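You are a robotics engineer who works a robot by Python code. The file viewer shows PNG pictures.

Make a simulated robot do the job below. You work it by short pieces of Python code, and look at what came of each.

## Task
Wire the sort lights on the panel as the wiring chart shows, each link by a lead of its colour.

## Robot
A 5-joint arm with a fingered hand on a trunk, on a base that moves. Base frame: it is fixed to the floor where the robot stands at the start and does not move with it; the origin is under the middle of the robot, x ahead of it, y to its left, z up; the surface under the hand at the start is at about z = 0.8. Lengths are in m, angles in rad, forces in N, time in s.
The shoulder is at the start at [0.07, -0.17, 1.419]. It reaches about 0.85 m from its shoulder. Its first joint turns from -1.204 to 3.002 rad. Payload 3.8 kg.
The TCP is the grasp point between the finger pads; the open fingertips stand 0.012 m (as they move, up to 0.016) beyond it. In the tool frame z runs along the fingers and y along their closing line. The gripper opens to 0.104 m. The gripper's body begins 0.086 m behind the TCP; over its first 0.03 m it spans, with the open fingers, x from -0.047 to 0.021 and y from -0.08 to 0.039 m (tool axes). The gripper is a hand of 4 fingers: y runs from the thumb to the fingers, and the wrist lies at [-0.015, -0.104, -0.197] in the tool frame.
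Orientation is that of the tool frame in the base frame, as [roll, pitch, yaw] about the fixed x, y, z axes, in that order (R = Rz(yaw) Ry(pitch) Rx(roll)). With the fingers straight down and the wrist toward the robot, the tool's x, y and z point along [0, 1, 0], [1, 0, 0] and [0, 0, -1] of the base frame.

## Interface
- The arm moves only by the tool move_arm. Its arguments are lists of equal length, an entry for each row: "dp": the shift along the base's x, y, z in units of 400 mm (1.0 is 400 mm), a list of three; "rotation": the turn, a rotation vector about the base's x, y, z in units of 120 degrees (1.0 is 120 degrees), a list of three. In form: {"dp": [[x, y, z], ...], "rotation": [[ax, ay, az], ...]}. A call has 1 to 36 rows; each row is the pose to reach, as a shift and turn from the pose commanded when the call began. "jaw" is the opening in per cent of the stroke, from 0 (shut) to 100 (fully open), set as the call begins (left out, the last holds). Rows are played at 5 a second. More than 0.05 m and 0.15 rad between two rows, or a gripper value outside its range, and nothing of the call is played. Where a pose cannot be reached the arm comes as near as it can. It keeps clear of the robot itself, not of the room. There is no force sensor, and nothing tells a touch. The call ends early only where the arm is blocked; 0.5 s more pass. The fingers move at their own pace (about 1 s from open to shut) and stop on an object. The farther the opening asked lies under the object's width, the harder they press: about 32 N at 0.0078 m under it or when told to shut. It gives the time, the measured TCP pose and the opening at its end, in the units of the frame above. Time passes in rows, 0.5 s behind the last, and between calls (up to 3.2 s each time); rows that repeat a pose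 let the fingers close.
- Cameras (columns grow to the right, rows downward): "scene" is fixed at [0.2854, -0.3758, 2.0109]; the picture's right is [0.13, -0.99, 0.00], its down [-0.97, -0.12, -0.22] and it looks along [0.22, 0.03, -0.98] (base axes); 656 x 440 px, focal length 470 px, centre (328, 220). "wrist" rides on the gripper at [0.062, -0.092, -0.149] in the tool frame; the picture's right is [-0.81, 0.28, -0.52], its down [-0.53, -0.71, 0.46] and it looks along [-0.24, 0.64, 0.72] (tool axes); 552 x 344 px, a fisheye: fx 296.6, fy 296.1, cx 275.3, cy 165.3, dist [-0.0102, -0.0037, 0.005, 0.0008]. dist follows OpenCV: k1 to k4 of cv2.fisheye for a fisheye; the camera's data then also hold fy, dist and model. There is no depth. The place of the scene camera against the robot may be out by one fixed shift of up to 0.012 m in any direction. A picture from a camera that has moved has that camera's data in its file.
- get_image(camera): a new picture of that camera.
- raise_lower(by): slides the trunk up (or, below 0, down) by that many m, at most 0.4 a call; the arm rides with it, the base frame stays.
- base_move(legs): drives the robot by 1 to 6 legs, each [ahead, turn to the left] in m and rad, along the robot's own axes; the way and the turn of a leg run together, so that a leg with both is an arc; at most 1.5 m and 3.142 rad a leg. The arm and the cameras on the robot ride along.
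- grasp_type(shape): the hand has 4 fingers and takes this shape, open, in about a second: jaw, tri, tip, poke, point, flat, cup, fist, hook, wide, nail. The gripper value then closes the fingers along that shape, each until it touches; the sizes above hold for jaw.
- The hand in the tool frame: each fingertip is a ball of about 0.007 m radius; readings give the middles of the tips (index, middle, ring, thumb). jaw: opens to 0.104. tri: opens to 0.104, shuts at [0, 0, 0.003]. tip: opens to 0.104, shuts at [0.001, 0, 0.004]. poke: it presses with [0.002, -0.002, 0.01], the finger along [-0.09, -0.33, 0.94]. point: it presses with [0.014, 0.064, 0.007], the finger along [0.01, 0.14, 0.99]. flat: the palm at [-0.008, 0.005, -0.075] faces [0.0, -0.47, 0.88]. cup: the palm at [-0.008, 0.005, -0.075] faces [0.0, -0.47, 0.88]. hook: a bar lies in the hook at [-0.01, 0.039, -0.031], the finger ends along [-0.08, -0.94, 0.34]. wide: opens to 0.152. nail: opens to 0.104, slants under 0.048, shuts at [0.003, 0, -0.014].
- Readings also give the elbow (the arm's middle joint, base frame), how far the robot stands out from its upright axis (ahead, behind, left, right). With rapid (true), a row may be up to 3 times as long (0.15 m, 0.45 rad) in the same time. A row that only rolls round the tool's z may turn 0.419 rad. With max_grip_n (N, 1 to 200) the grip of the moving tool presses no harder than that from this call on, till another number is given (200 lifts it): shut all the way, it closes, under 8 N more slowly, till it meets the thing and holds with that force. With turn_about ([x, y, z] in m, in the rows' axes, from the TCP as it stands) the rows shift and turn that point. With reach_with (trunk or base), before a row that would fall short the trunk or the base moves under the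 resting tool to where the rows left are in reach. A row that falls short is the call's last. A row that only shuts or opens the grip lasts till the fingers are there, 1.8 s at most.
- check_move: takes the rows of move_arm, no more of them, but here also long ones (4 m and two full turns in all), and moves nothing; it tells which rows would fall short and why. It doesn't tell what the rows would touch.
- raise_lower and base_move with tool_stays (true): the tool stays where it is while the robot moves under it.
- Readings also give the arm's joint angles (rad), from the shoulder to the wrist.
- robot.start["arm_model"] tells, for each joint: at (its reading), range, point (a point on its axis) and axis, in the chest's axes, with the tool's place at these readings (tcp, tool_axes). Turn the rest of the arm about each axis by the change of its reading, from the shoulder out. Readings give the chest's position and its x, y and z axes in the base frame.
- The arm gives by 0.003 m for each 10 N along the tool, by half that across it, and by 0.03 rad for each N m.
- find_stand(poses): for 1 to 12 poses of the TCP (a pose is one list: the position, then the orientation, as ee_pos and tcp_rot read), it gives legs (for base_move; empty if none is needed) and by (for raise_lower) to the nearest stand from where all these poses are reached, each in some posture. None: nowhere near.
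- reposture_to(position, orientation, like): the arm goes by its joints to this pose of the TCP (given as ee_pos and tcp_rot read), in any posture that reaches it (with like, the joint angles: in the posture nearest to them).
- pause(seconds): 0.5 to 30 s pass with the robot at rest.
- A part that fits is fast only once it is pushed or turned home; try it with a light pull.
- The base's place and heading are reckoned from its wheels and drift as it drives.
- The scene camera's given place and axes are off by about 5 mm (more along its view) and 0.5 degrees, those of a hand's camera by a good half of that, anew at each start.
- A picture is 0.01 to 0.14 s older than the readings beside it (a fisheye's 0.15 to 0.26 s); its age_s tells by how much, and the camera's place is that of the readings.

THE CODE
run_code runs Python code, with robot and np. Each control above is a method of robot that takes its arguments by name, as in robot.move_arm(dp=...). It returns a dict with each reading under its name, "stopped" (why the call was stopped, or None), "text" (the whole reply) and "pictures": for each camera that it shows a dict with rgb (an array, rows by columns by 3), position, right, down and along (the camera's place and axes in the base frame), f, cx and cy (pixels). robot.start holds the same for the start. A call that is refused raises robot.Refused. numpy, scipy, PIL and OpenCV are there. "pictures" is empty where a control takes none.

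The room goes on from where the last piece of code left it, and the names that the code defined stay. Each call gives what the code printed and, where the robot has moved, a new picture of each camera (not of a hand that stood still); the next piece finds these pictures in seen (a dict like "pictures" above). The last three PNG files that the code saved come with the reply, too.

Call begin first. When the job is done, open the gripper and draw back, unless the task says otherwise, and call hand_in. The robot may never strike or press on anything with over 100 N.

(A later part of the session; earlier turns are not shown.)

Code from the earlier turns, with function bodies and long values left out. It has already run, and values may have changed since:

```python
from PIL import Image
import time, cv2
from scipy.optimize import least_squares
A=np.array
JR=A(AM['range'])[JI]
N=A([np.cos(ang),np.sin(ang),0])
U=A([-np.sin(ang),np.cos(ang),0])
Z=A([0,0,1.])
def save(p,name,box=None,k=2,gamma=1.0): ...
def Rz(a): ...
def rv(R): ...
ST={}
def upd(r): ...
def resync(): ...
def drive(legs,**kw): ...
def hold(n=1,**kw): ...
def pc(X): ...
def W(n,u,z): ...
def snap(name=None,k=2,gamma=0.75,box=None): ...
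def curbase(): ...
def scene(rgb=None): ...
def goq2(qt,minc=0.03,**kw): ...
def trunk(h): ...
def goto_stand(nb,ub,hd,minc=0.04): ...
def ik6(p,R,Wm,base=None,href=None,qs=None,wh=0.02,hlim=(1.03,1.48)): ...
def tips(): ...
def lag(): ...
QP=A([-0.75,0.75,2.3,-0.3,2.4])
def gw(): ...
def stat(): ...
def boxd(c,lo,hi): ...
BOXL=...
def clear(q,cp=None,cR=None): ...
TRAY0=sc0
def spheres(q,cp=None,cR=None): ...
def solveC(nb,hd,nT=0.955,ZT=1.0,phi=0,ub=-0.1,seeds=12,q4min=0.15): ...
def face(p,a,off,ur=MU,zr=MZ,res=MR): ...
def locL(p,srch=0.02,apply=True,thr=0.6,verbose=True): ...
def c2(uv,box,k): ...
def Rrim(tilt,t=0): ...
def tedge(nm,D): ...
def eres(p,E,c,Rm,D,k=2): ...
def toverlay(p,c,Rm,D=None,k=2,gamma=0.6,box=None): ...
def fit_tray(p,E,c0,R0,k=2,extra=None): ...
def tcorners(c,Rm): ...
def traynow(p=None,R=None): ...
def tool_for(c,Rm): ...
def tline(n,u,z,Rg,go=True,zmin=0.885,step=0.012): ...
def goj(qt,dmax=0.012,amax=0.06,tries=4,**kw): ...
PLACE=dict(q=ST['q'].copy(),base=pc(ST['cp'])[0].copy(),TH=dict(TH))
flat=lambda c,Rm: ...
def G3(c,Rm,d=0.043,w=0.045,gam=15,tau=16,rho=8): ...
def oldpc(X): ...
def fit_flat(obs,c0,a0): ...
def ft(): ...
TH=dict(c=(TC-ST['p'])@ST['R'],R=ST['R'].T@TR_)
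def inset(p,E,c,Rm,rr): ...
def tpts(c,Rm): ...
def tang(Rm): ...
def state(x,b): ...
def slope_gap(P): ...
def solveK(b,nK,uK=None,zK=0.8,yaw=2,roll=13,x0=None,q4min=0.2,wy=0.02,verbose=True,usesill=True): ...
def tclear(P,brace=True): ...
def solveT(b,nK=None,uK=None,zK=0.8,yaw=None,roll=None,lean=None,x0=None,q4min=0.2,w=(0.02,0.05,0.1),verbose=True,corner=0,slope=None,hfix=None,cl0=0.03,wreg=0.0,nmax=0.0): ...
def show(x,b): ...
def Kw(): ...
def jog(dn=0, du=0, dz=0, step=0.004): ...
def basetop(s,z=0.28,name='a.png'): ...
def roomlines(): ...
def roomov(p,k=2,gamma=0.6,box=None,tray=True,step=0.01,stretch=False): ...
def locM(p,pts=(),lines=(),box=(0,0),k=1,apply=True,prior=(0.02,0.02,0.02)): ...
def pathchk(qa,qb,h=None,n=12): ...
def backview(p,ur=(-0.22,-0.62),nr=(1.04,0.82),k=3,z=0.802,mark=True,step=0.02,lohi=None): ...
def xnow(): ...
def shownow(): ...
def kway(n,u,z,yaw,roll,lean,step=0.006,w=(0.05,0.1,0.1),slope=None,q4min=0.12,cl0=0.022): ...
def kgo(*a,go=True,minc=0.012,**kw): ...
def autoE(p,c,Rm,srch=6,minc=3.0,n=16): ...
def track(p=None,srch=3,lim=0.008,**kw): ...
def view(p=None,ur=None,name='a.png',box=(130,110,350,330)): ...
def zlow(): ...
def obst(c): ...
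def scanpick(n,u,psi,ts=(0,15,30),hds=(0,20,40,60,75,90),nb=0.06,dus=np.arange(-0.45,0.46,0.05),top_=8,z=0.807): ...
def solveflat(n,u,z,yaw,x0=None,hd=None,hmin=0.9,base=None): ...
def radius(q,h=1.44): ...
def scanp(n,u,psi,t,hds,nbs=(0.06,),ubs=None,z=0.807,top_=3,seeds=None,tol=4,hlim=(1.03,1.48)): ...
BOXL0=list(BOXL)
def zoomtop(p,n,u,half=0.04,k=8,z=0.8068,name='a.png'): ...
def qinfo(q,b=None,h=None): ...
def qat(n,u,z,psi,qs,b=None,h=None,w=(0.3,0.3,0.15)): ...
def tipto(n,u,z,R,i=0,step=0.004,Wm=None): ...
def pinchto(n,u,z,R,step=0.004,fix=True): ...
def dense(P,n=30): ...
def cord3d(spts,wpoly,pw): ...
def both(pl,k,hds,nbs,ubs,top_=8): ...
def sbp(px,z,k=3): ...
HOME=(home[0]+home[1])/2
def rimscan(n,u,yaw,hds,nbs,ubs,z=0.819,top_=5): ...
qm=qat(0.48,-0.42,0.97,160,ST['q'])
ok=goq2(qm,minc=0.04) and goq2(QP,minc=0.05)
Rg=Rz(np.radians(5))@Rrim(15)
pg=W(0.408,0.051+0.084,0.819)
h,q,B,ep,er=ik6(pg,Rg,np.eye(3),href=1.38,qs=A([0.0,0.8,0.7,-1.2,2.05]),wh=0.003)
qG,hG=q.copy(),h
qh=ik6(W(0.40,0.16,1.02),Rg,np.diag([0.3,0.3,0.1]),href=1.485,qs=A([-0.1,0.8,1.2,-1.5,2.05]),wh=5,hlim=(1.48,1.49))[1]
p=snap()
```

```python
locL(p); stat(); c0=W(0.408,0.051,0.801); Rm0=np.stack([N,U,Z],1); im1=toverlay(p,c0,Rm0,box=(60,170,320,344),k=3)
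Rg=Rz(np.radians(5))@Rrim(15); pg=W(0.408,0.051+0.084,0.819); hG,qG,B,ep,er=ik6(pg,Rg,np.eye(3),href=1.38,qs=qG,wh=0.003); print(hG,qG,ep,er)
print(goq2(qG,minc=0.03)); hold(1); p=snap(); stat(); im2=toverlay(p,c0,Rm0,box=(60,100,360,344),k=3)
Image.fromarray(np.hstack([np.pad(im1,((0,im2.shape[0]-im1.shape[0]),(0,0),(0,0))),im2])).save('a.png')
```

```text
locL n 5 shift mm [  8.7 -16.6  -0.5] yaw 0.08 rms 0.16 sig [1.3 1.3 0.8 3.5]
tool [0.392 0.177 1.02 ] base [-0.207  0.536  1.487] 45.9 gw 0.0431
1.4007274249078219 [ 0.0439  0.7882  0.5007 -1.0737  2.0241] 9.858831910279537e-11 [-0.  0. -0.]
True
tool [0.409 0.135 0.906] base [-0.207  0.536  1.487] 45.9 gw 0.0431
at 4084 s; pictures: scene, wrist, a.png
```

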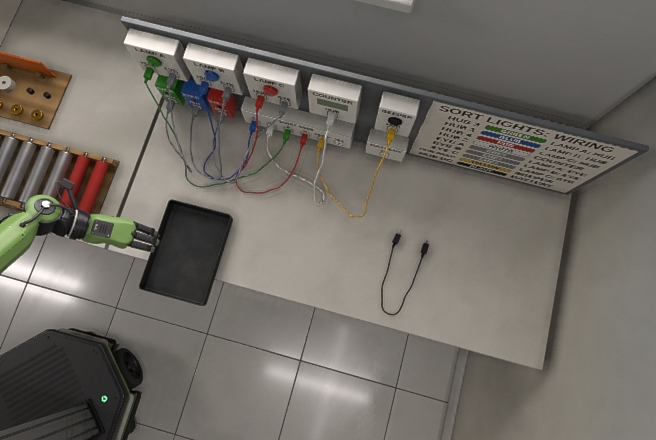

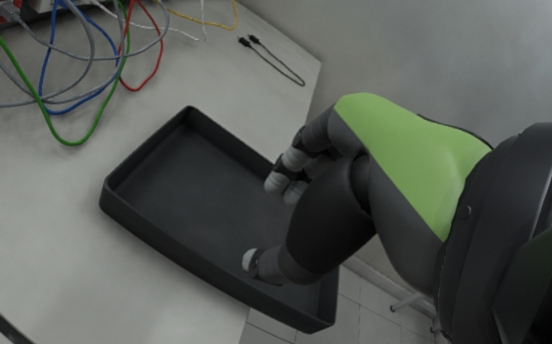

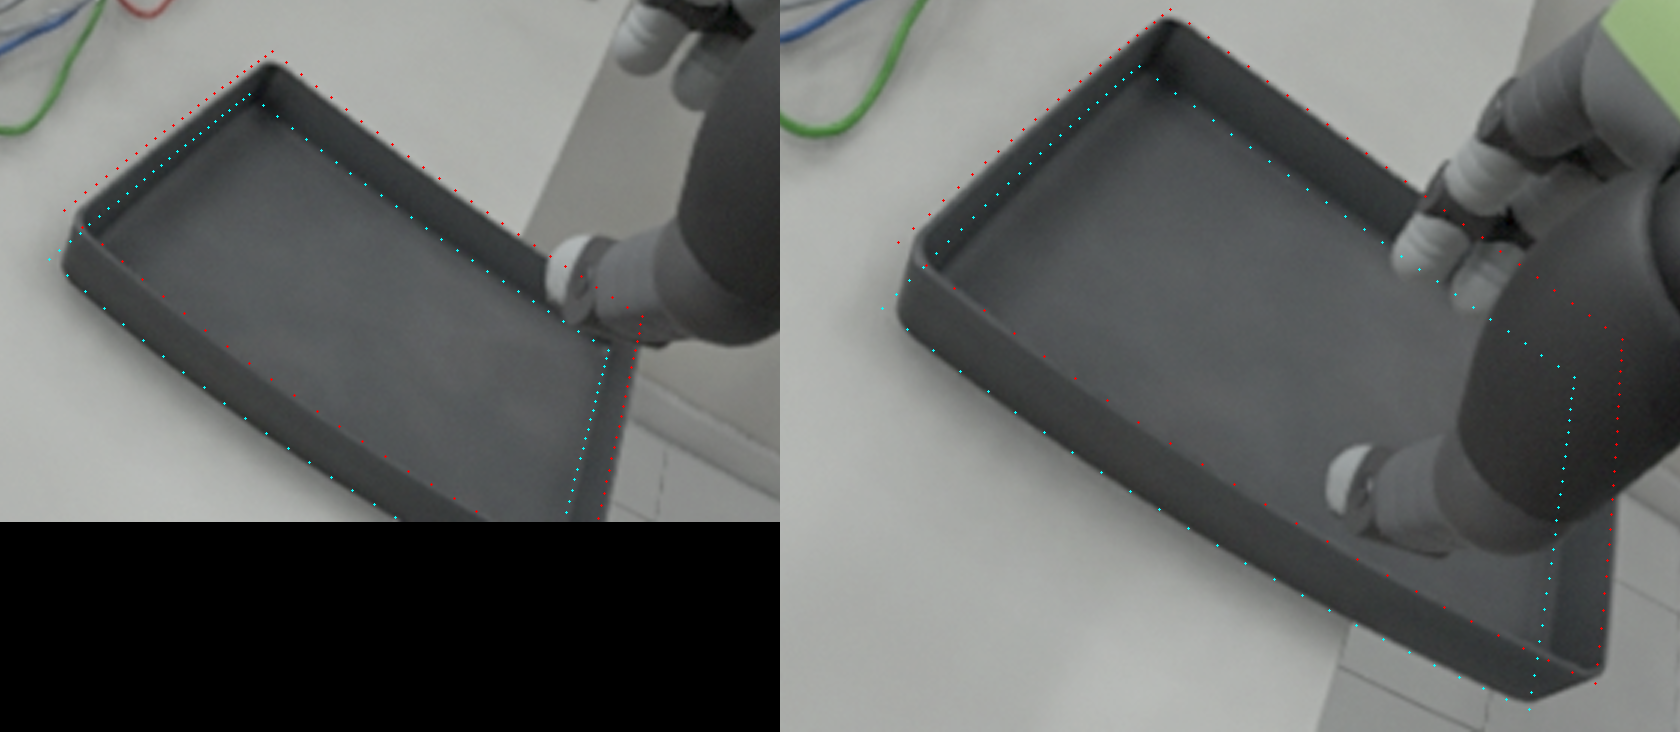

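```python
hold(2,jaw=25); trunk(ST['cp'][2]-0.05); print(np.round(pc(tips()),3)); trunk(ST['cp'][2]-(ST['p'][2]-0.819)); hold(1); print(np.round(pc(tips()),3)); p0_=snap()
hold(4,jaw=0,max_grip_n=7); hold(3,jaw=0,max_grip_n=32); print(gw(),ST['r']['fingertips']); p1=snap(); trunk(ST['cp'][2]+0.03); hold(2); p=snap(); print(gw(),ST['r']['fingertips'])
TH2=dict(TH); TH.update(c=PLACE['TH']['c'].copy(),R=PLACE['TH']['R'].copy()); c,Rm=traynow(); print(np.round(pc(tcorners(c,Rm))[:4],3)); save(toverlay(p,c,Rm),'a.png',k=1,gamma=1); save(toverlay(scene(),c,Rm,box=(100,170,280,330),k=4),'b.png',k=1,gamma=1)
```

```text
[[0.416 0.114 0.856]
 [0.4   0.113 0.857]
 [0.383 0.111 0.86 ]
 [0.407 0.153 0.846]]
[[0.416 0.115 0.819]
 [0.399 0.114 0.82 ]
 [0.383 0.112 0.823]
 [0.406 0.155 0.809]]
-0.0026 [[0.005, 0.0044, 0.0034], [-0.0107, 0.0019, 0.0041], [-0.0266, 0.0019, -0.0004], [0.001, -0.008, 0.0024]]
-0.0014 [[0.0067, 0.0056, 0.0039], [-0.0126, 0.0021, 0.0037], [-0.0271, 0.0017, -0.0012], [0.001, -0.008, 0.0024]]
[[ 0.523  0.128  0.833]
 [ 0.51  -0.04   0.81 ]
 [ 0.284  0.148  0.83 ]
 [ 0.271 -0.02   0.807]]
at 4094 s; pictures: scene, wrist, a.png, b.png
```

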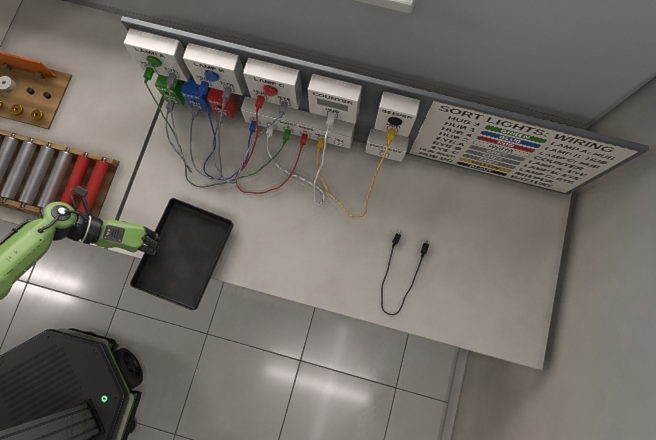

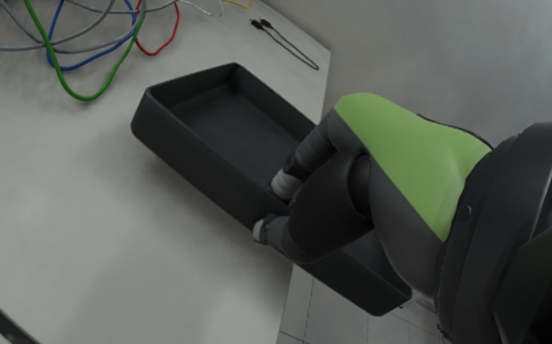

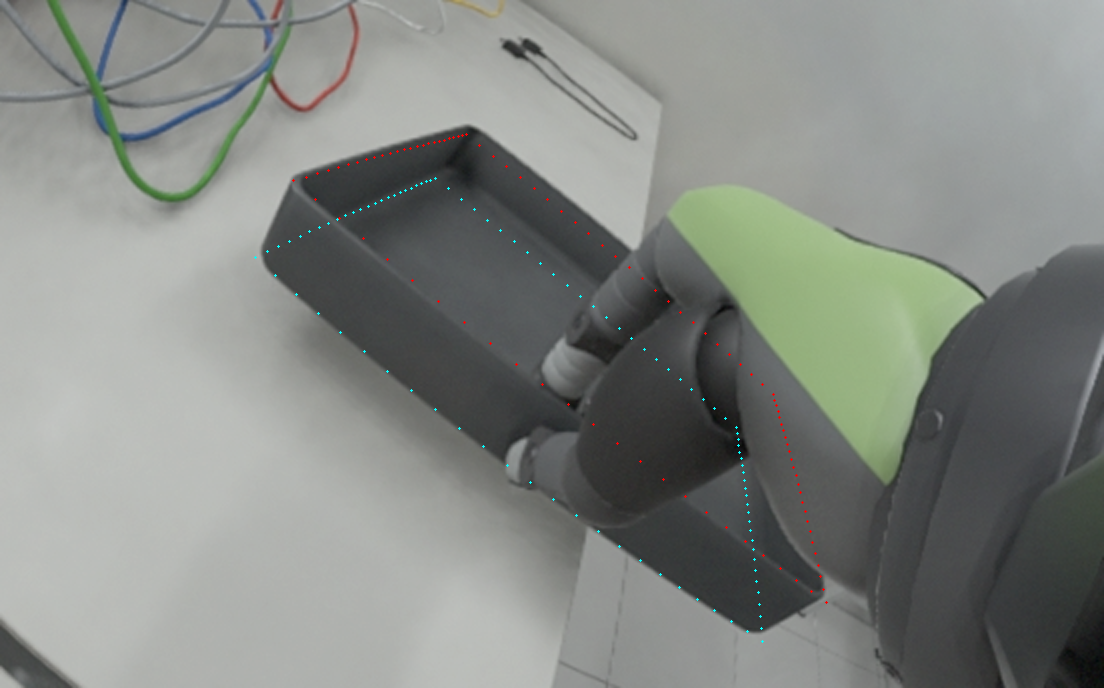

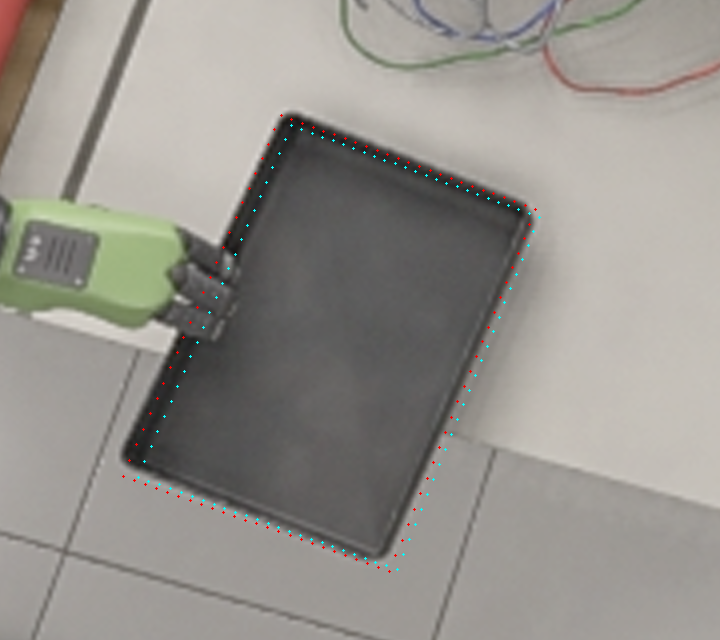

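```python
def solverim(n,u,z,b,x0,hfix=None,wy=0.15,wl=1.0):
    lo,hi=np.r_[JR[:,0]+.07,1.05],np.r_[JR[:,1]-.07,1.486]; lo[2]=0.35
    def ff(x):
        cp,cR,a,B,pts,c,Rm=state(x,b); e=rv(Rm@np.stack([N,U,Z],1).T)
        return np.r_[100*(c-W(n,u,z)),10*wl*e[:2],10*wy*e[2],0 if hfix is None else 100*(x[5]-hfix),0.1*(x-x0)]
    return least_squares(ff,np.clip(x0,lo+1e-3,hi-1e-3),bounds=(lo,hi)).x
def riminfo(x,b):
    cp,cR,a,B,pts,c,Rm=state(x,b); e=np.degrees(np.stack([N,U,Z])@rv(Rm@np.stack([N,U,Z],1).T)); P=tpts(c,Rm); ob=obst(P); bl=min(boxd(P,*bx).min() for bx in BOXL[:-1])
    print(np.round(x,2),'c',np.round(pc(c)[0],3),'ang',np.round(e),'zmin %.3f umin %.3f pan %.3f left %.3f'%(P[:,2].min(),P[:,1].min(),min(ob['panel'].min(),ob['mods'].min()),bl),'arm',np.round(clear(x[:5],cp,cR),2))
BOXL[-1]=((0.28,-0.04,0.0),(0.29,-0.03,0.01))
b=A(curbase()); x=xnow(); PLN=[]
for s,n_,u_,z_,hf in [(0,0.40,0.06,0.88,1.485),(0,0.40,0.12,0.92,1.485),(0,0.40,0.22,0.93,1.485),(0,0.41,0.31,0.93,1.485),(0.06,0.46,0.37,0.93,None),(0.12,0.52,0.395,0.93,None),(0.18,0.58,0.395,0.925,None),(0.24,0.64,0.395,0.92,None),(0.30,0.70,0.392,0.91,None),(0.35,0.745,0.388,0.90,None),(0.35,0.746,0.386,0.802,None)]:
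    b_=b+s*A([np.cos(b[2]),np.sin(b[2]),0]); x=solverim(n_,u_,z_,b_,x,hf); riminfo(x,b_); PLN.append((s,x))
print(pc(A([b_[0],b_[1],0])))
```

```text
[-0.19  0.8   0.83 -1.15  2.05  1.48] c [0.399 0.06  0.882] ang [6. 1. 5.] zmin 0.872 umin -0.039 pan 0.218 left 0.157 arm [0.07 0.33 0.94 0.12]
[-0.2   0.81  1.1  -1.46  2.07  1.48] c [0.399 0.119 0.921] ang [4. 1. 3.] zmin 0.914 umin 0.027 pan 0.222 left 0.118 arm [0.11 0.33 1.   0.07]
[-0.09  0.75  1.28 -1.69  2.04  1.48] c [0.399 0.218 0.932] ang [9. 1. 1.] zmin 0.917 umin 0.127 pan 0.224 left 0.078 arm [0.13 0.35 1.1  0.07]
[ 0.08  0.67  1.3  -1.79  2.    1.48] c [0.408 0.306 0.933] ang [16.  2. -0.] zmin 0.905 umin 0.215 pan 0.216 left 0.062 arm [0.15 0.35 1.16 0.09]
[-0.45  1.08  2.2  -1.94  1.91  1.3 ] c [0.46  0.369 0.93 ] ang [ 1.  0. 40.] zmin 0.927 umin 0.227 pan 0.193 left 0.063 arm [0.11 0.36 1.07 0.06]
[-0.34  1.03  2.06 -1.94  1.87  1.3 ] c [0.52  0.394 0.93 ] ang [ 1.  0. 34.] zmin 0.928 umin 0.257 pan 0.164 left 0.063 arm [0.11 0.31 1.13 0.05]
[-0.19  0.98  1.8  -1.94  1.86  1.31] c [0.58  0.395 0.925] ang [ 1. -0. 21.] zmin 0.923 umin 0.272 pan 0.113 left 0.059 arm [0.11 0.26 1.2  0.05]
[-0.02  0.97  1.52 -1.94  1.83  1.3 ] c [0.64  0.395 0.92 ] ang [ 0. -0.  8.] zmin 0.919 umin 0.293 pan 0.078 left 0.051 arm [0.1  0.21 1.26 0.04]
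[ 0.12  1.    1.26 -1.88  1.78  1.28] c [0.7   0.392 0.91 ] ang [-0. -0.  0.] zmin 0.910 umin 0.307 pan 0.052 left 0.045 arm [0.09 0.18 1.28 0.06]
[ 0.12  1.    1.09 -1.71  1.79  1.29] c [0.745 0.388 0.9  ] ang [-0.  0. -0.] zmin 0.900 umin 0.303 pan 0.048 left 0.038 arm [0.08 0.17 1.27 0.03]
[ 0.12  1.    1.08 -1.7   1.79  1.2 ] c [0.746 0.386 0.802] ang [ 0. -0.  0.] zmin 0.802 umin 0.301 pan 0.046 left 0.016 arm [0.   0.16 1.27 0.  ]
[[0.037  0.7862 0.    ]]
at 4094 s; pictures: none, as the robot has not moved
```

```python
b=A(curbase()); x=xnow(); PLN=[]
for s,n_,u_,z_,hf in [(0,0.40,0.06,0.88,1.485),(0,0.40,0.12,0.92,1.485),(0,0.40,0.22,0.94,1.485),(0,0.41,0.31,0.945,1.485),(0.06,0.46,0.37,0.945,1.47),(0.12,0.52,0.395,0.945,1.46),(0.18,0.58,0.398,0.94,1.45),(0.24,0.64,0.398,0.935,1.44),(0.30,0.70,0.395,0.925,1.42),(0.35,0.745,0.39,0.915,1.40),(0.35,0.746,0.386,0.802,None)]:
    b_=b+s*A([np.cos(b[2]),np.sin(b[2]),0]); x=solverim(n_,u_,z_,b_,x,hf,wy=0.5,wl=0.5); riminfo(x,b_); PLN.append((s,x))
```

```text
[-0.09  0.79  0.71 -1.14  2.03  1.48] c [0.4   0.06  0.881] ang [6. 0. 1.] zmin 0.871 umin -0.030 pan 0.224 left 0.166 arm [0.07 0.31 0.94 0.11]
[-0.14  0.8   1.04 -1.46  2.07  1.48] c [0.4  0.12 0.92] ang [4. 0. 0.] zmin 0.913 umin 0.032 pan 0.225 left 0.121 arm [0.11 0.32 1.   0.07]
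[-0.07  0.75  1.28 -1.71  2.04  1.48] c [0.4  0.22 0.94] ang [9. 1. 0.] zmin 0.926 umin 0.130 pan 0.225 left 0.086 arm [0.14 0.35 1.1  0.08]
[ 0.08  0.68  1.33 -1.82  1.99  1.48] c [0.41  0.309 0.946] ang [16.  2.  0.] zmin 0.919 umin 0.218 pan 0.215 left 0.074 arm [0.16 0.35 1.16 0.1 ]
[ 0.12  0.68  1.35 -1.86  1.97  1.47] c [0.459 0.369 0.946] ang [17.  2.  0.] zmin 0.918 umin 0.277 pan 0.168 left 0.057 arm [0.16 0.33 1.21 0.1 ]
[ 0.13  0.71  1.32 -1.83  1.94  1.46] c [0.519 0.394 0.946] ang [15.  1.  1.] zmin 0.921 umin 0.301 pan 0.120 left 0.057 arm [0.16 0.29 1.24 0.1 ]
[ 0.11  0.76  1.24 -1.75  1.92  1.45] c [0.579 0.397 0.941] ang [13.  0.  2.] zmin 0.921 umin 0.303 pan 0.079 left 0.057 arm [0.15 0.25 1.27 0.09]
[ 0.11  0.81  1.14 -1.65  1.9   1.44] c [0.639 0.397 0.936] ang [10. -0.  2.] zmin 0.920 umin 0.303 pan 0.067 left 0.055 arm [0.14 0.21 1.28 0.08]
[ 0.12  0.86  1.02 -1.55  1.87  1.42] c [0.699 0.395 0.925] ang [ 8. -1.  3.] zmin 0.912 umin 0.301 pan 0.056 left 0.047 arm [0.12 0.18 1.28 0.09]
[ 0.12  0.9   0.92 -1.46  1.84  1.4 ] c [0.744 0.39  0.915] ang [ 6. -1.  2.] zmin 0.905 umin 0.297 pan 0.050 left 0.045 arm [0.11 0.17 1.27 0.04]
[ 0.12  1.    1.08 -1.7   1.79  1.2 ] c [0.746 0.386 0.802] ang [ 0. -0.  0.] zmin 0.802 umin 0.301 pan 0.046 left 0.016 arm [0.   0.16 1.27 0.  ]
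at 4094 s; pictures: none, as the robot has not moved
```

```python
def runplan(i0,i1):
    for i in range(i0,i1):
        s,x=PLN[i]; ds=s-(PLN[i-1][0] if i else 0)
        if x[5]>ST['cp'][2]+0.005: trunk(x[5])
        if ds>0 and drive([[float(ds),0]])['stopped']: return False
        if not goj(x[:5],dmax=0.012,amax=0.05): print('arm stop'); return False
        if abs(x[5]-ST['cp'][2])>0.005: trunk(x[5])
        riminfo(xnow(),curbase())
    return True
print(runplan(0,6)); hold(1); p=snap(); c,Rm=traynow(); locL(p,apply=False); save(toverlay(p,c,Rm),'a.png',k=1,gamma=1)
```

```text
[-0.08  0.79  0.7  -1.14  2.03  1.48] c [0.398 0.061 0.879] ang [6. 0. 0.] zmin 0.869 umin -0.028 pan 0.226 left 0.166 arm [0.07 0.31 0.94 0.11]
[-0.14  0.8   1.04 -1.46  2.07  1.48] c [0.398 0.121 0.917] ang [ 4.  0. -0.] zmin 0.910 umin 0.033 pan 0.227 left 0.120 arm [0.11 0.33 1.01 0.07]
[-0.06  0.75  1.27 -1.72  2.04  1.48] c [0.4   0.222 0.939] ang [ 9.  1. -0.] zmin 0.924 umin 0.133 pan 0.225 left 0.085 arm [0.14 0.35 1.1  0.08]
[ 0.09  0.67  1.32 -1.82  1.99  1.48] c [0.409 0.311 0.944] ang [16.  2. -0.] zmin 0.916 umin 0.221 pan 0.216 left 0.072 arm [0.16 0.35 1.16 0.1 ]
[ 0.12  0.67  1.35 -1.87  1.97  1.47] c [0.458 0.369 0.944] ang [17.  2.  0.] zmin 0.915 umin 0.277 pan 0.170 left 0.055 arm [0.16 0.33 1.21 0.1 ]
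[ 0.13  0.71  1.31 -1.83  1.94  1.46] c [0.519 0.395 0.945] ang [16.  1.  1.] zmin 0.919 umin 0.302 pan 0.121 left 0.055 arm [0.16 0.29 1.24 0.1 ]
True
locL n 3 shift mm [0.7 1.  0.1] yaw 0.01 rms 0.06 sig [ 1.3  2.2  0.9 10. ]
at 4111 s; pictures: scene, wrist, a.png
```

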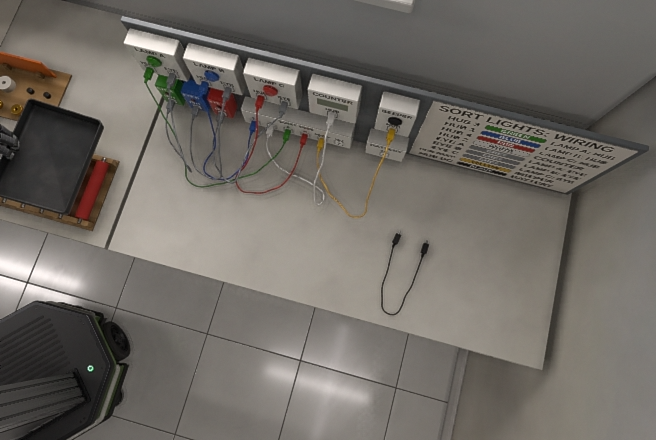

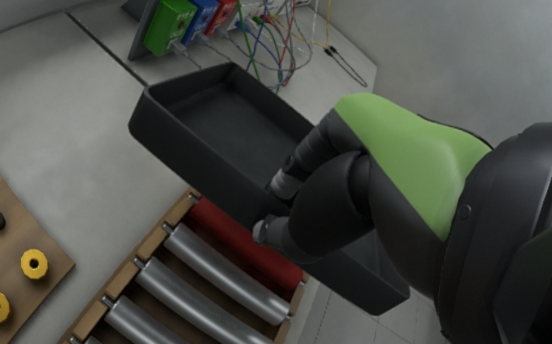

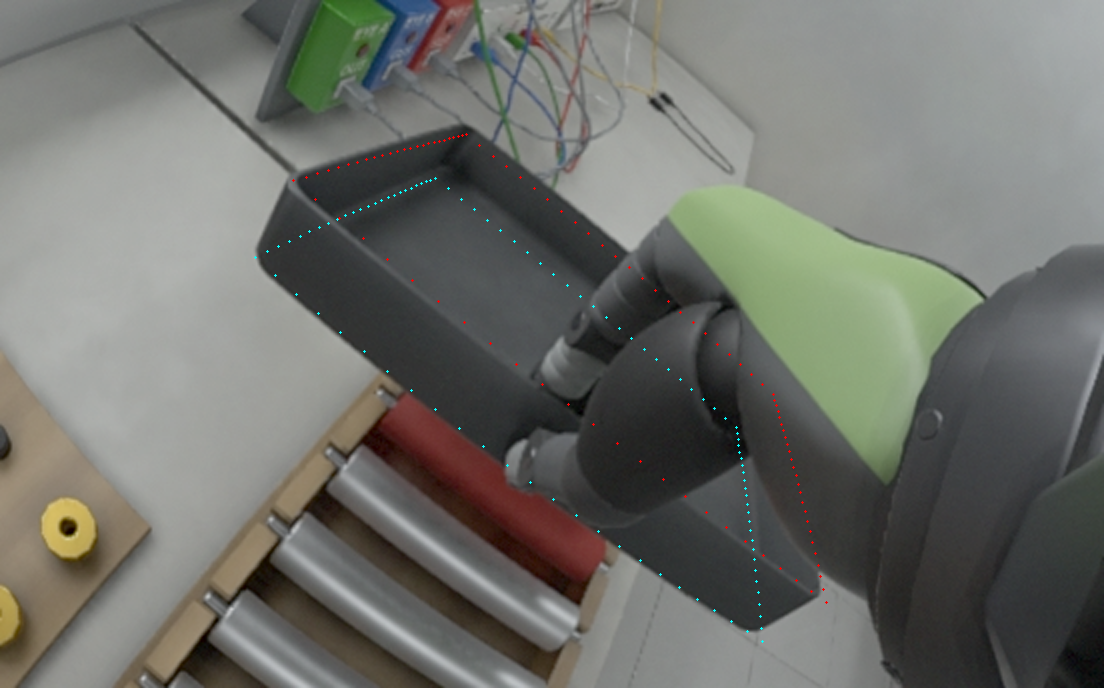

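```python
print(runplan(6,10)); hold(1); p=snap(); stat(); c,Rm=traynow(); save(toverlay(p,c,Rm),'a.png',k=1,gamma=1); save(toverlay(scene(),c,Rm,box=(0,0,200,180),k=4),'b.png',k=1,gamma=1)
x=solverim(0.748,0.386,0.802,curbase(),PLN[-1][1],None,wy=0.3,wl=1); riminfo(x,curbase()); XH=x
```

```text
[ 0.11  0.76  1.24 -1.74  1.93  1.45] c [0.577 0.399 0.941] ang [13.  0.  2.] zmin 0.921 umin 0.304 pan 0.081 left 0.056 arm [0.15 0.25 1.27 0.09]
[ 0.11  0.81  1.14 -1.65  1.9   1.44] c [0.638 0.398 0.932] ang [11. -0.  2.] zmin 0.916 umin 0.304 pan 0.067 left 0.051 arm [0.14 0.21 1.28 0.08]
[ 0.12  0.86  1.02 -1.55  1.87  1.42] c [0.696 0.395 0.926] ang [ 8. -1.  2.] zmin 0.912 umin 0.301 pan 0.056 left 0.047 arm [0.12 0.18 1.28 0.09]
[ 0.13  0.9   0.92 -1.47  1.84  1.4 ] c [0.744 0.39  0.917] ang [ 6. -1.  3.] zmin 0.906 umin 0.297 pan 0.051 left 0.046 arm [0.11 0.17 1.27 0.04]
True
tool [0.748 0.474 0.941] base [0.034 0.783 1.4  ] 45.9 gw -0.0028
[ 0.14  1.01  1.09 -1.72  1.77  1.19] c [0.748 0.386 0.802] ang [ 0. -0.  0.] zmin 0.802 umin 0.301 pan 0.046 left 0.018 arm [0.   0.16 1.27 0.  ]
at 4128 s; pictures: scene, wrist, a.png, b.png
```

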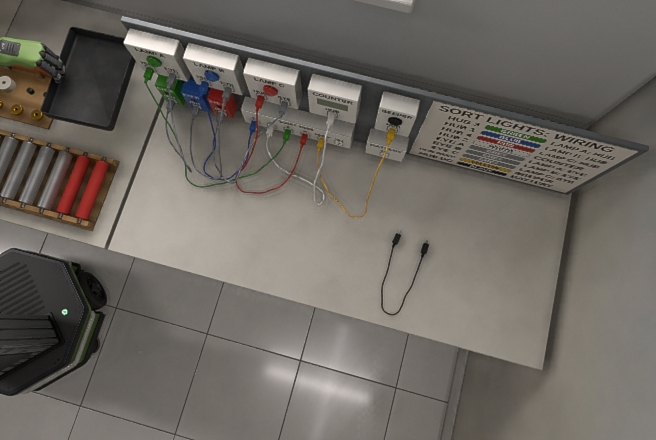

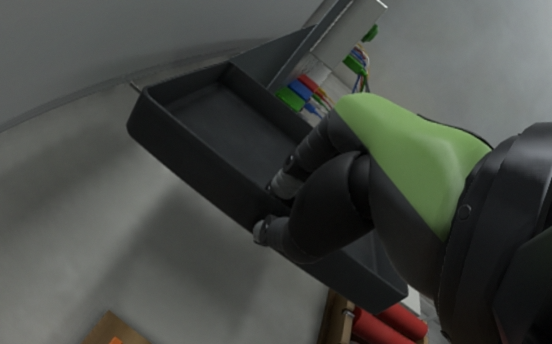

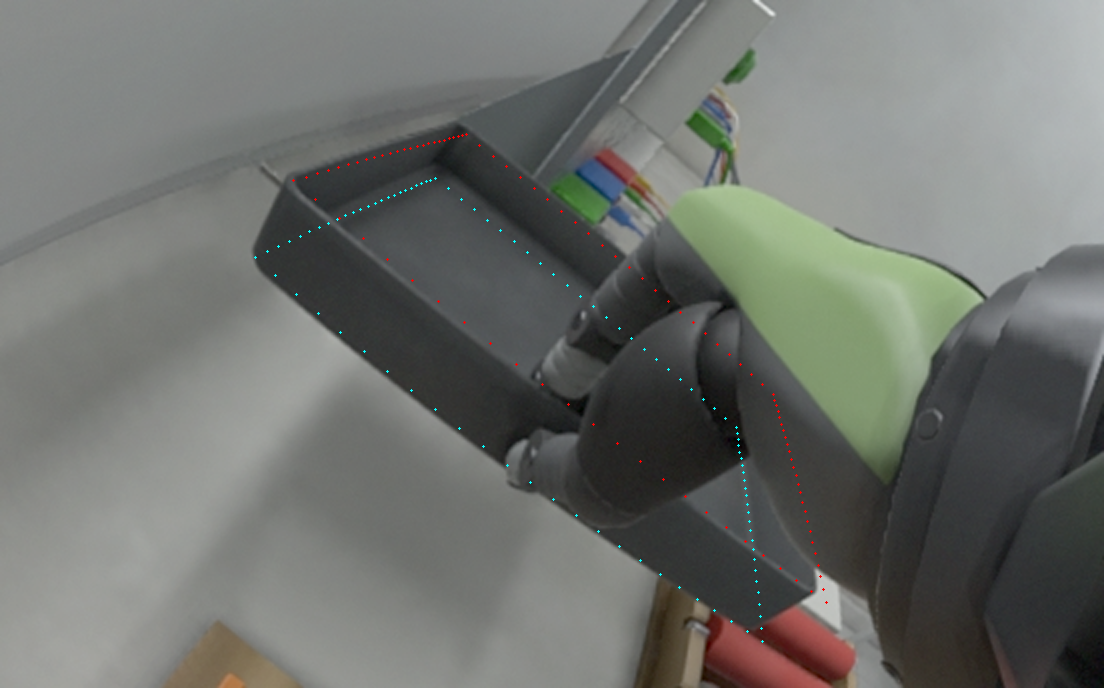

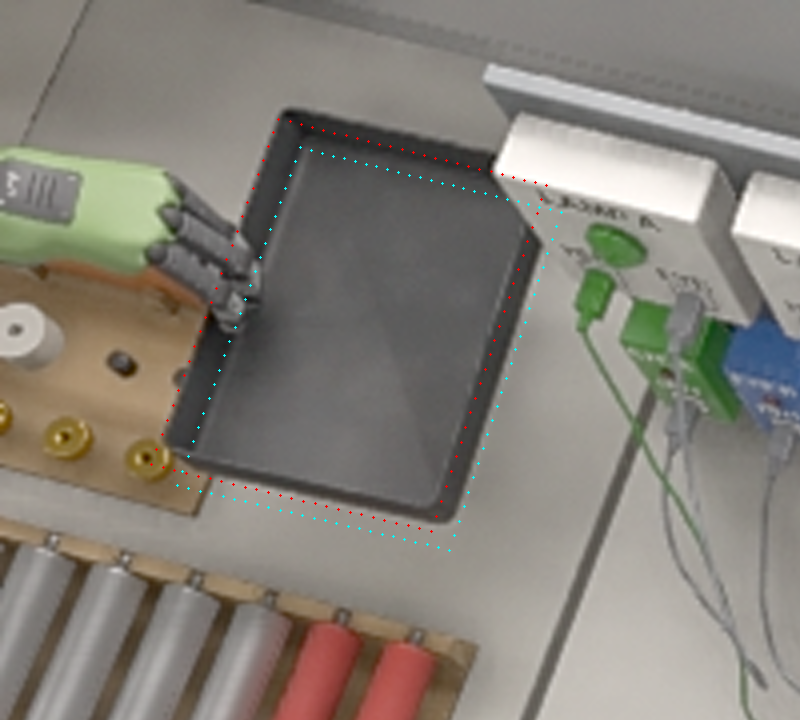

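```python
x=solverim(0.742,0.394,0.803,curbase(),XH,1.24,wy=0.3,wl=1); riminfo(x,curbase()); XH=x
cp=ST['cp'].copy(); cp[2]=x[5]; cc,r=spheres(x[:5],cp,ST['cR']); 
for bx in BOXL[:-1]: d=boxd(cc,*bx)-r; print(bx,round(d.min(),3),np.round(cc[d.argmin()],2))
x1=x.copy(); x1[5]=1.35; riminfo(x1,curbase()); 
for s in (0.33,0.66): riminfo(np.r_[ST['q']+(x[:5]-ST['q'])*s,1.40],curbase())
```

```text
[ 0.03  0.96  1.13 -1.61  1.83  1.24] c [0.742 0.394 0.803] ang [ 1. -0.  5.] zmin 0.801 umin 0.298 pan 0.060 left 0.004 arm [0.   0.17 1.28 0.  ]
((0.39, 0.31, 0), (0.61, 0.77, 0.865)) 0.076 [0.7  0.59 0.93]
((0.63, 0.52, 0), (0.82, 0.77, 0.835)) 0.007 [0.73 0.5  0.83]
((0.77, 0.53, 0), (0.8, 0.745, 0.89)) 0.016 [0.77 0.64 0.93]
((0.38, 0.8, 0), (0.62, 1.39, 0.865)) 0.155 [0.69 0.64 0.97]
((0.585, 0.85, 0), (0.605, 0.875, 0.915)) 0.186 [0.69 0.64 0.97]
((0.585, 1.28, 0), (0.605, 1.305, 0.915)) 0.602 [0.69 0.64 0.97]
((0.4, 0.85, 0), (0.43, 0.875, 0.915)) 0.254 [0.53 0.59 1.01]
((0.4, 1.28, 0), (0.43, 1.305, 0.915)) 0.624 [0.23 0.7  1.22]
[ 0.03  0.96  1.13 -1.61  1.83  1.35] c [0.742 0.394 0.914] ang [ 1. -0.  5.] zmin 0.912 umin 0.298 pan 0.060 left 0.050 arm [0.1  0.17 1.28 0.04]
[ 0.09  0.92  0.99 -1.51  1.84  1.4 ] c [0.744 0.39  0.933] ang [ 4. -1.  4.] zmin 0.925 umin 0.296 pan 0.053 left 0.063 arm [0.12 0.17 1.28 0.05]
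[ 0.06  0.94  1.06 -1.56  1.83  1.4 ] c [0.743 0.391 0.948] ang [ 3. -0.  4.] zmin 0.943 umin 0.296 pan 0.056 left 0.080 arm [0.13 0.17 1.28 0.06]
at 4128 s; pictures: none, as the robot has not moved
```

```python
Rg=Rz(np.radians(8))@Rrim(16); pg=W(0.747,0.478,0.820); h,q,B,ep,er=ik6(pg,Rg,np.eye(3),href=1.28,qs=ST['q'],wh=0.003); print(h,q,ep,er); x=np.r_[q,h]; riminfo(x,curbase())
cp=ST['cp'].copy(); cp[2]=h; cc,r=spheres(q,cp,ST['cR']); print([round((boxd(cc,*bx)-r).min(),3) for bx in BOXL[:3]])
for s in (0.5,1): riminfo(np.r_[ST['q']+(q-ST['q'])*s,1.40],curbase())
if goj(q,dmax=0.008,amax=0.04):
    trunk(h+0.05); hold(1); p=snap(); c,Rm=traynow(); print(np.round(pc(tcorners(c,Rm))[:4],3))
    sc=scene(); save(np.hstack([toverlay(sc,W(HOME[0],HOME[1],0.80),np.stack([N,U,Z],1),box=(20,10,180,170),k=5),toverlay(sc,c,Rm,box=(20,10,180,170),k=5)]),'b.png',k=1,gamma=1)
```

```text
1.2681712446613849 [ 0.1875  0.9005  0.8899 -1.5262  1.8408] 8.627366566249507e-11 [ 0. -0.  0.]
[ 0.19  0.9   0.89 -1.53  1.84  1.27] c [0.738 0.395 0.794] ang [ 7. -1. -1.] zmin 0.783 umin 0.304 pan 0.050 left 0.006 arm [0.   0.17 1.28 0.  ]
[np.float64(0.095), np.float64(0.008), np.float64(0.007)]
[ 0.16  0.9   0.91 -1.5   1.84  1.4 ] c [0.741 0.392 0.921] ang [ 6. -1.  1.] zmin 0.910 umin 0.303 pan 0.050 left 0.047 arm [0.12 0.17 1.28 0.04]
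[ 0.19  0.9   0.89 -1.53  1.84  1.4 ] c [0.738 0.395 0.926] ang [ 7. -1. -1.] zmin 0.914 umin 0.304 pan 0.050 left 0.050 arm [0.12 0.16 1.28 0.05]
[[0.861 0.476 0.854]
 [0.857 0.308 0.833]
 [0.621 0.482 0.851]
 [0.618 0.313 0.831]]
at 4132 s; pictures: scene, wrist, b.png
```

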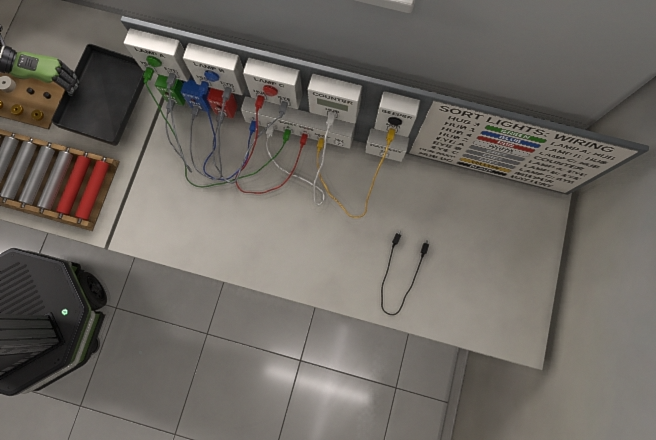

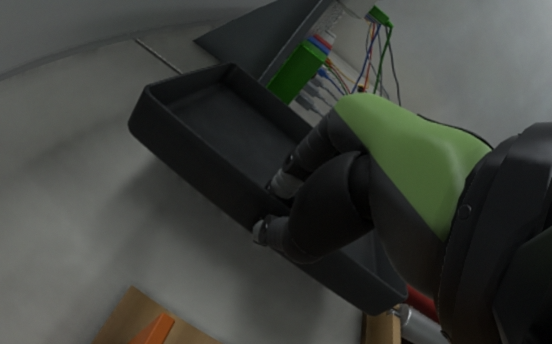

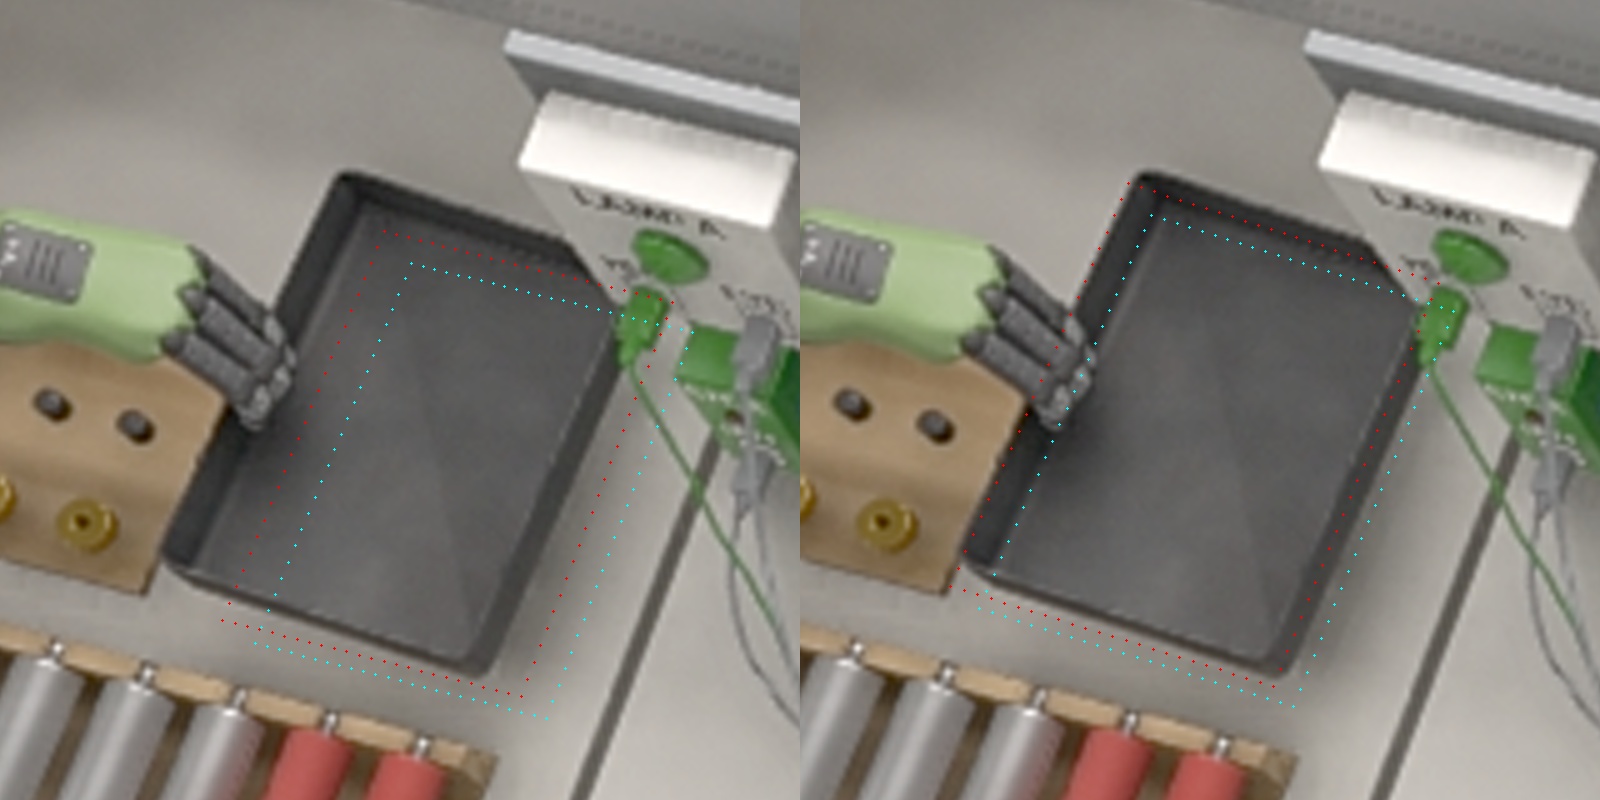

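```python
trunk(ST['cp'][2]-0.028); hold(1); print(np.round(pc(ST['p'])[0],4),lag()); trunk(ST['cp'][2]-0.012); hold(1,max_grip_n=10); print(np.round(pc(ST['p'])[0],4),lag()); trunk(ST['cp'][2]-(ST['p'][2]-0.8215)); hold(1); print(np.round(pc(ST['p'])[0],4),lag()); p1=snap()
hold(3,jaw=8); hold(3,jaw=22); print(np.round(pc(tips()),3)); trunk(ST['cp'][2]+0.04); trunk(1.485); hold(1); p=snap()
sc=scene(); save(np.hstack([toverlay(TRAY0|{k:sc[k] for k in ('position','right','down','along')},W(HOME[0],HOME[1],0.80),np.stack([N,U,Z],1),box=(0,10,180,190),k=4),toverlay(sc,W(HOME[0],HOME[1],0.80),np.stack([N,U,Z],1),box=(0,10,180,190),k=4)]),'b.png',k=1,gamma=1)
```

```text
[0.7483 0.4779 0.8418] [ 1.3 -0.1 -0.2]
[0.7488 0.4772 0.8306] [ 1.8 -0.8  0.6]
[0.7463 0.4769 0.8205] [-0.7 -1.1 -0.4]
[[0.755 0.459 0.822]
 [0.738 0.457 0.822]
 [0.722 0.455 0.826]
 [0.744 0.495 0.812]]
at 4144 s; pictures: scene, wrist, b.png
```

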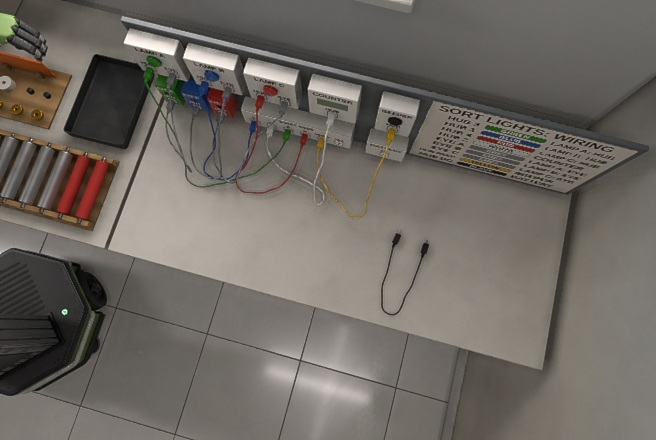

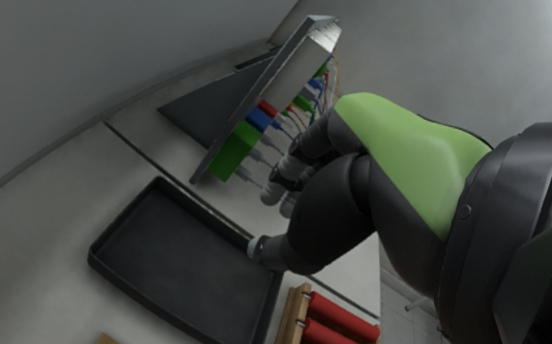

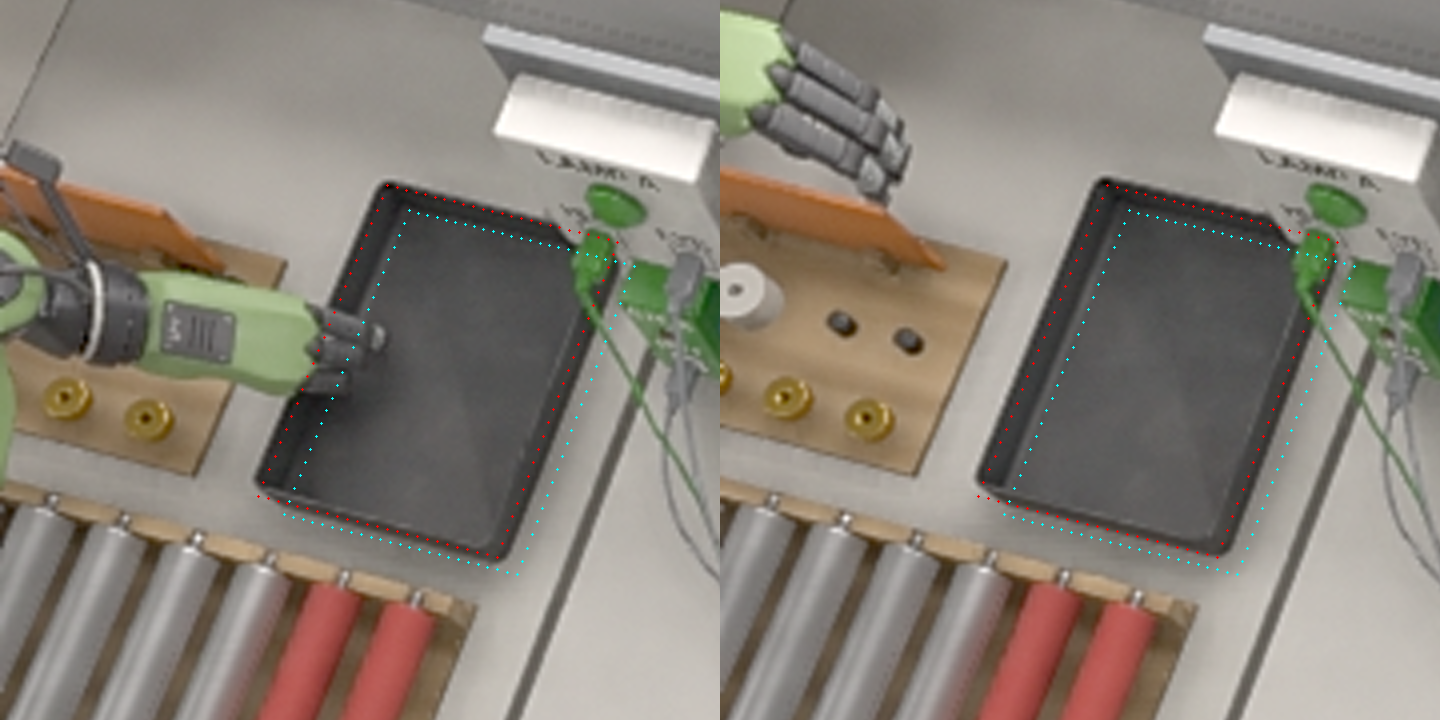

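```python
BOXL[:]=BOXL0; 
for s in np.linspace(0,1,6): qinfo(ST['q']+(QP-ST['q'])*s)
ok=goq2(QP,minc=0.05); print(ok)
if ok:
    upd(robot.grasp_type(shape='tip')); resync(); hold(2,jaw=27); print(goto_stand(0.045,0.15,12)); stat()
    p=snap('a.png'); locL(p,apply=False)
st=robot.start['pictures']['scene']['rgb']; Image.fromarray(np.hstack([cv2.resize(x[0:260,0:180],None,fx=3,fy=3,interpolation=cv2.INTER_CUBIC) for x in (st,scene()['rgb'])])).save('b.png')
```

```text
[ 0.19  0.9   0.88 -1.52  1.84] tcp [0.75 0.48 1.03] x [0.99 0.14 0.  ] z [ 0.04 -0.27 -0.96] el/wr [[0.44, 0.58, 1.28], [0.71, 0.63, 1.2]] clr [0.2  0.15 1.28 0.12]
[-0.    0.87  1.16 -1.27  1.95] tcp [0.77 0.56 1.01] x [0.87 0.44 0.22] z [ 0.29 -0.09 -0.95] el/wr [[0.41, 0.56, 1.27], [0.66, 0.66, 1.18]] clr [0.19 0.18 1.36 0.1 ]
[-0.19  0.84  1.45 -1.03  2.06] tcp [0.75 0.67 1.  ] x [0.66 0.61 0.43] z [ 0.37  0.23 -0.9 ] el/wr [[0.38, 0.53, 1.26], [0.6, 0.69, 1.16]] clr [0.18 0.21 1.33 0.1 ]
[-0.38  0.81  1.73 -0.79  2.18] tcp [0.67 0.77 1.01] x [0.47 0.61 0.64] z [ 0.28  0.58 -0.77] el/wr [[0.34, 0.5, 1.26], [0.52, 0.71, 1.16]] clr [0.19 0.27 1.3  0.1 ]
[-0.56  0.78  2.02 -0.54  2.29] tcp [0.55 0.86 1.06] x [0.37 0.47 0.8 ] z [ 0.06  0.85 -0.52] el/wr [[0.3, 0.48, 1.26], [0.44, 0.71, 1.18]] clr [0.23 0.37 1.28 0.12]
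[-0.75  0.75  2.3  -0.3   2.4 ] tcp [0.43 0.91 1.15] x [0.39 0.23 0.89] z [-0.17  0.97 -0.18] el/wr [[0.27, 0.45, 1.28], [0.36, 0.71, 1.21]] clr [0.3  0.48 1.25 0.2 ]
True
True
tool [0.437 0.022 1.148] base [0.042 0.145 1.485] 10.6 gw 0.0291
locL n 16 shift mm [-0.7 13.   0.2] yaw 0.7 rms 0.1 sig [0.7 0.8 0.6 2.5]
at 4165 s; pictures: scene, wrist, a.png, b.png
```

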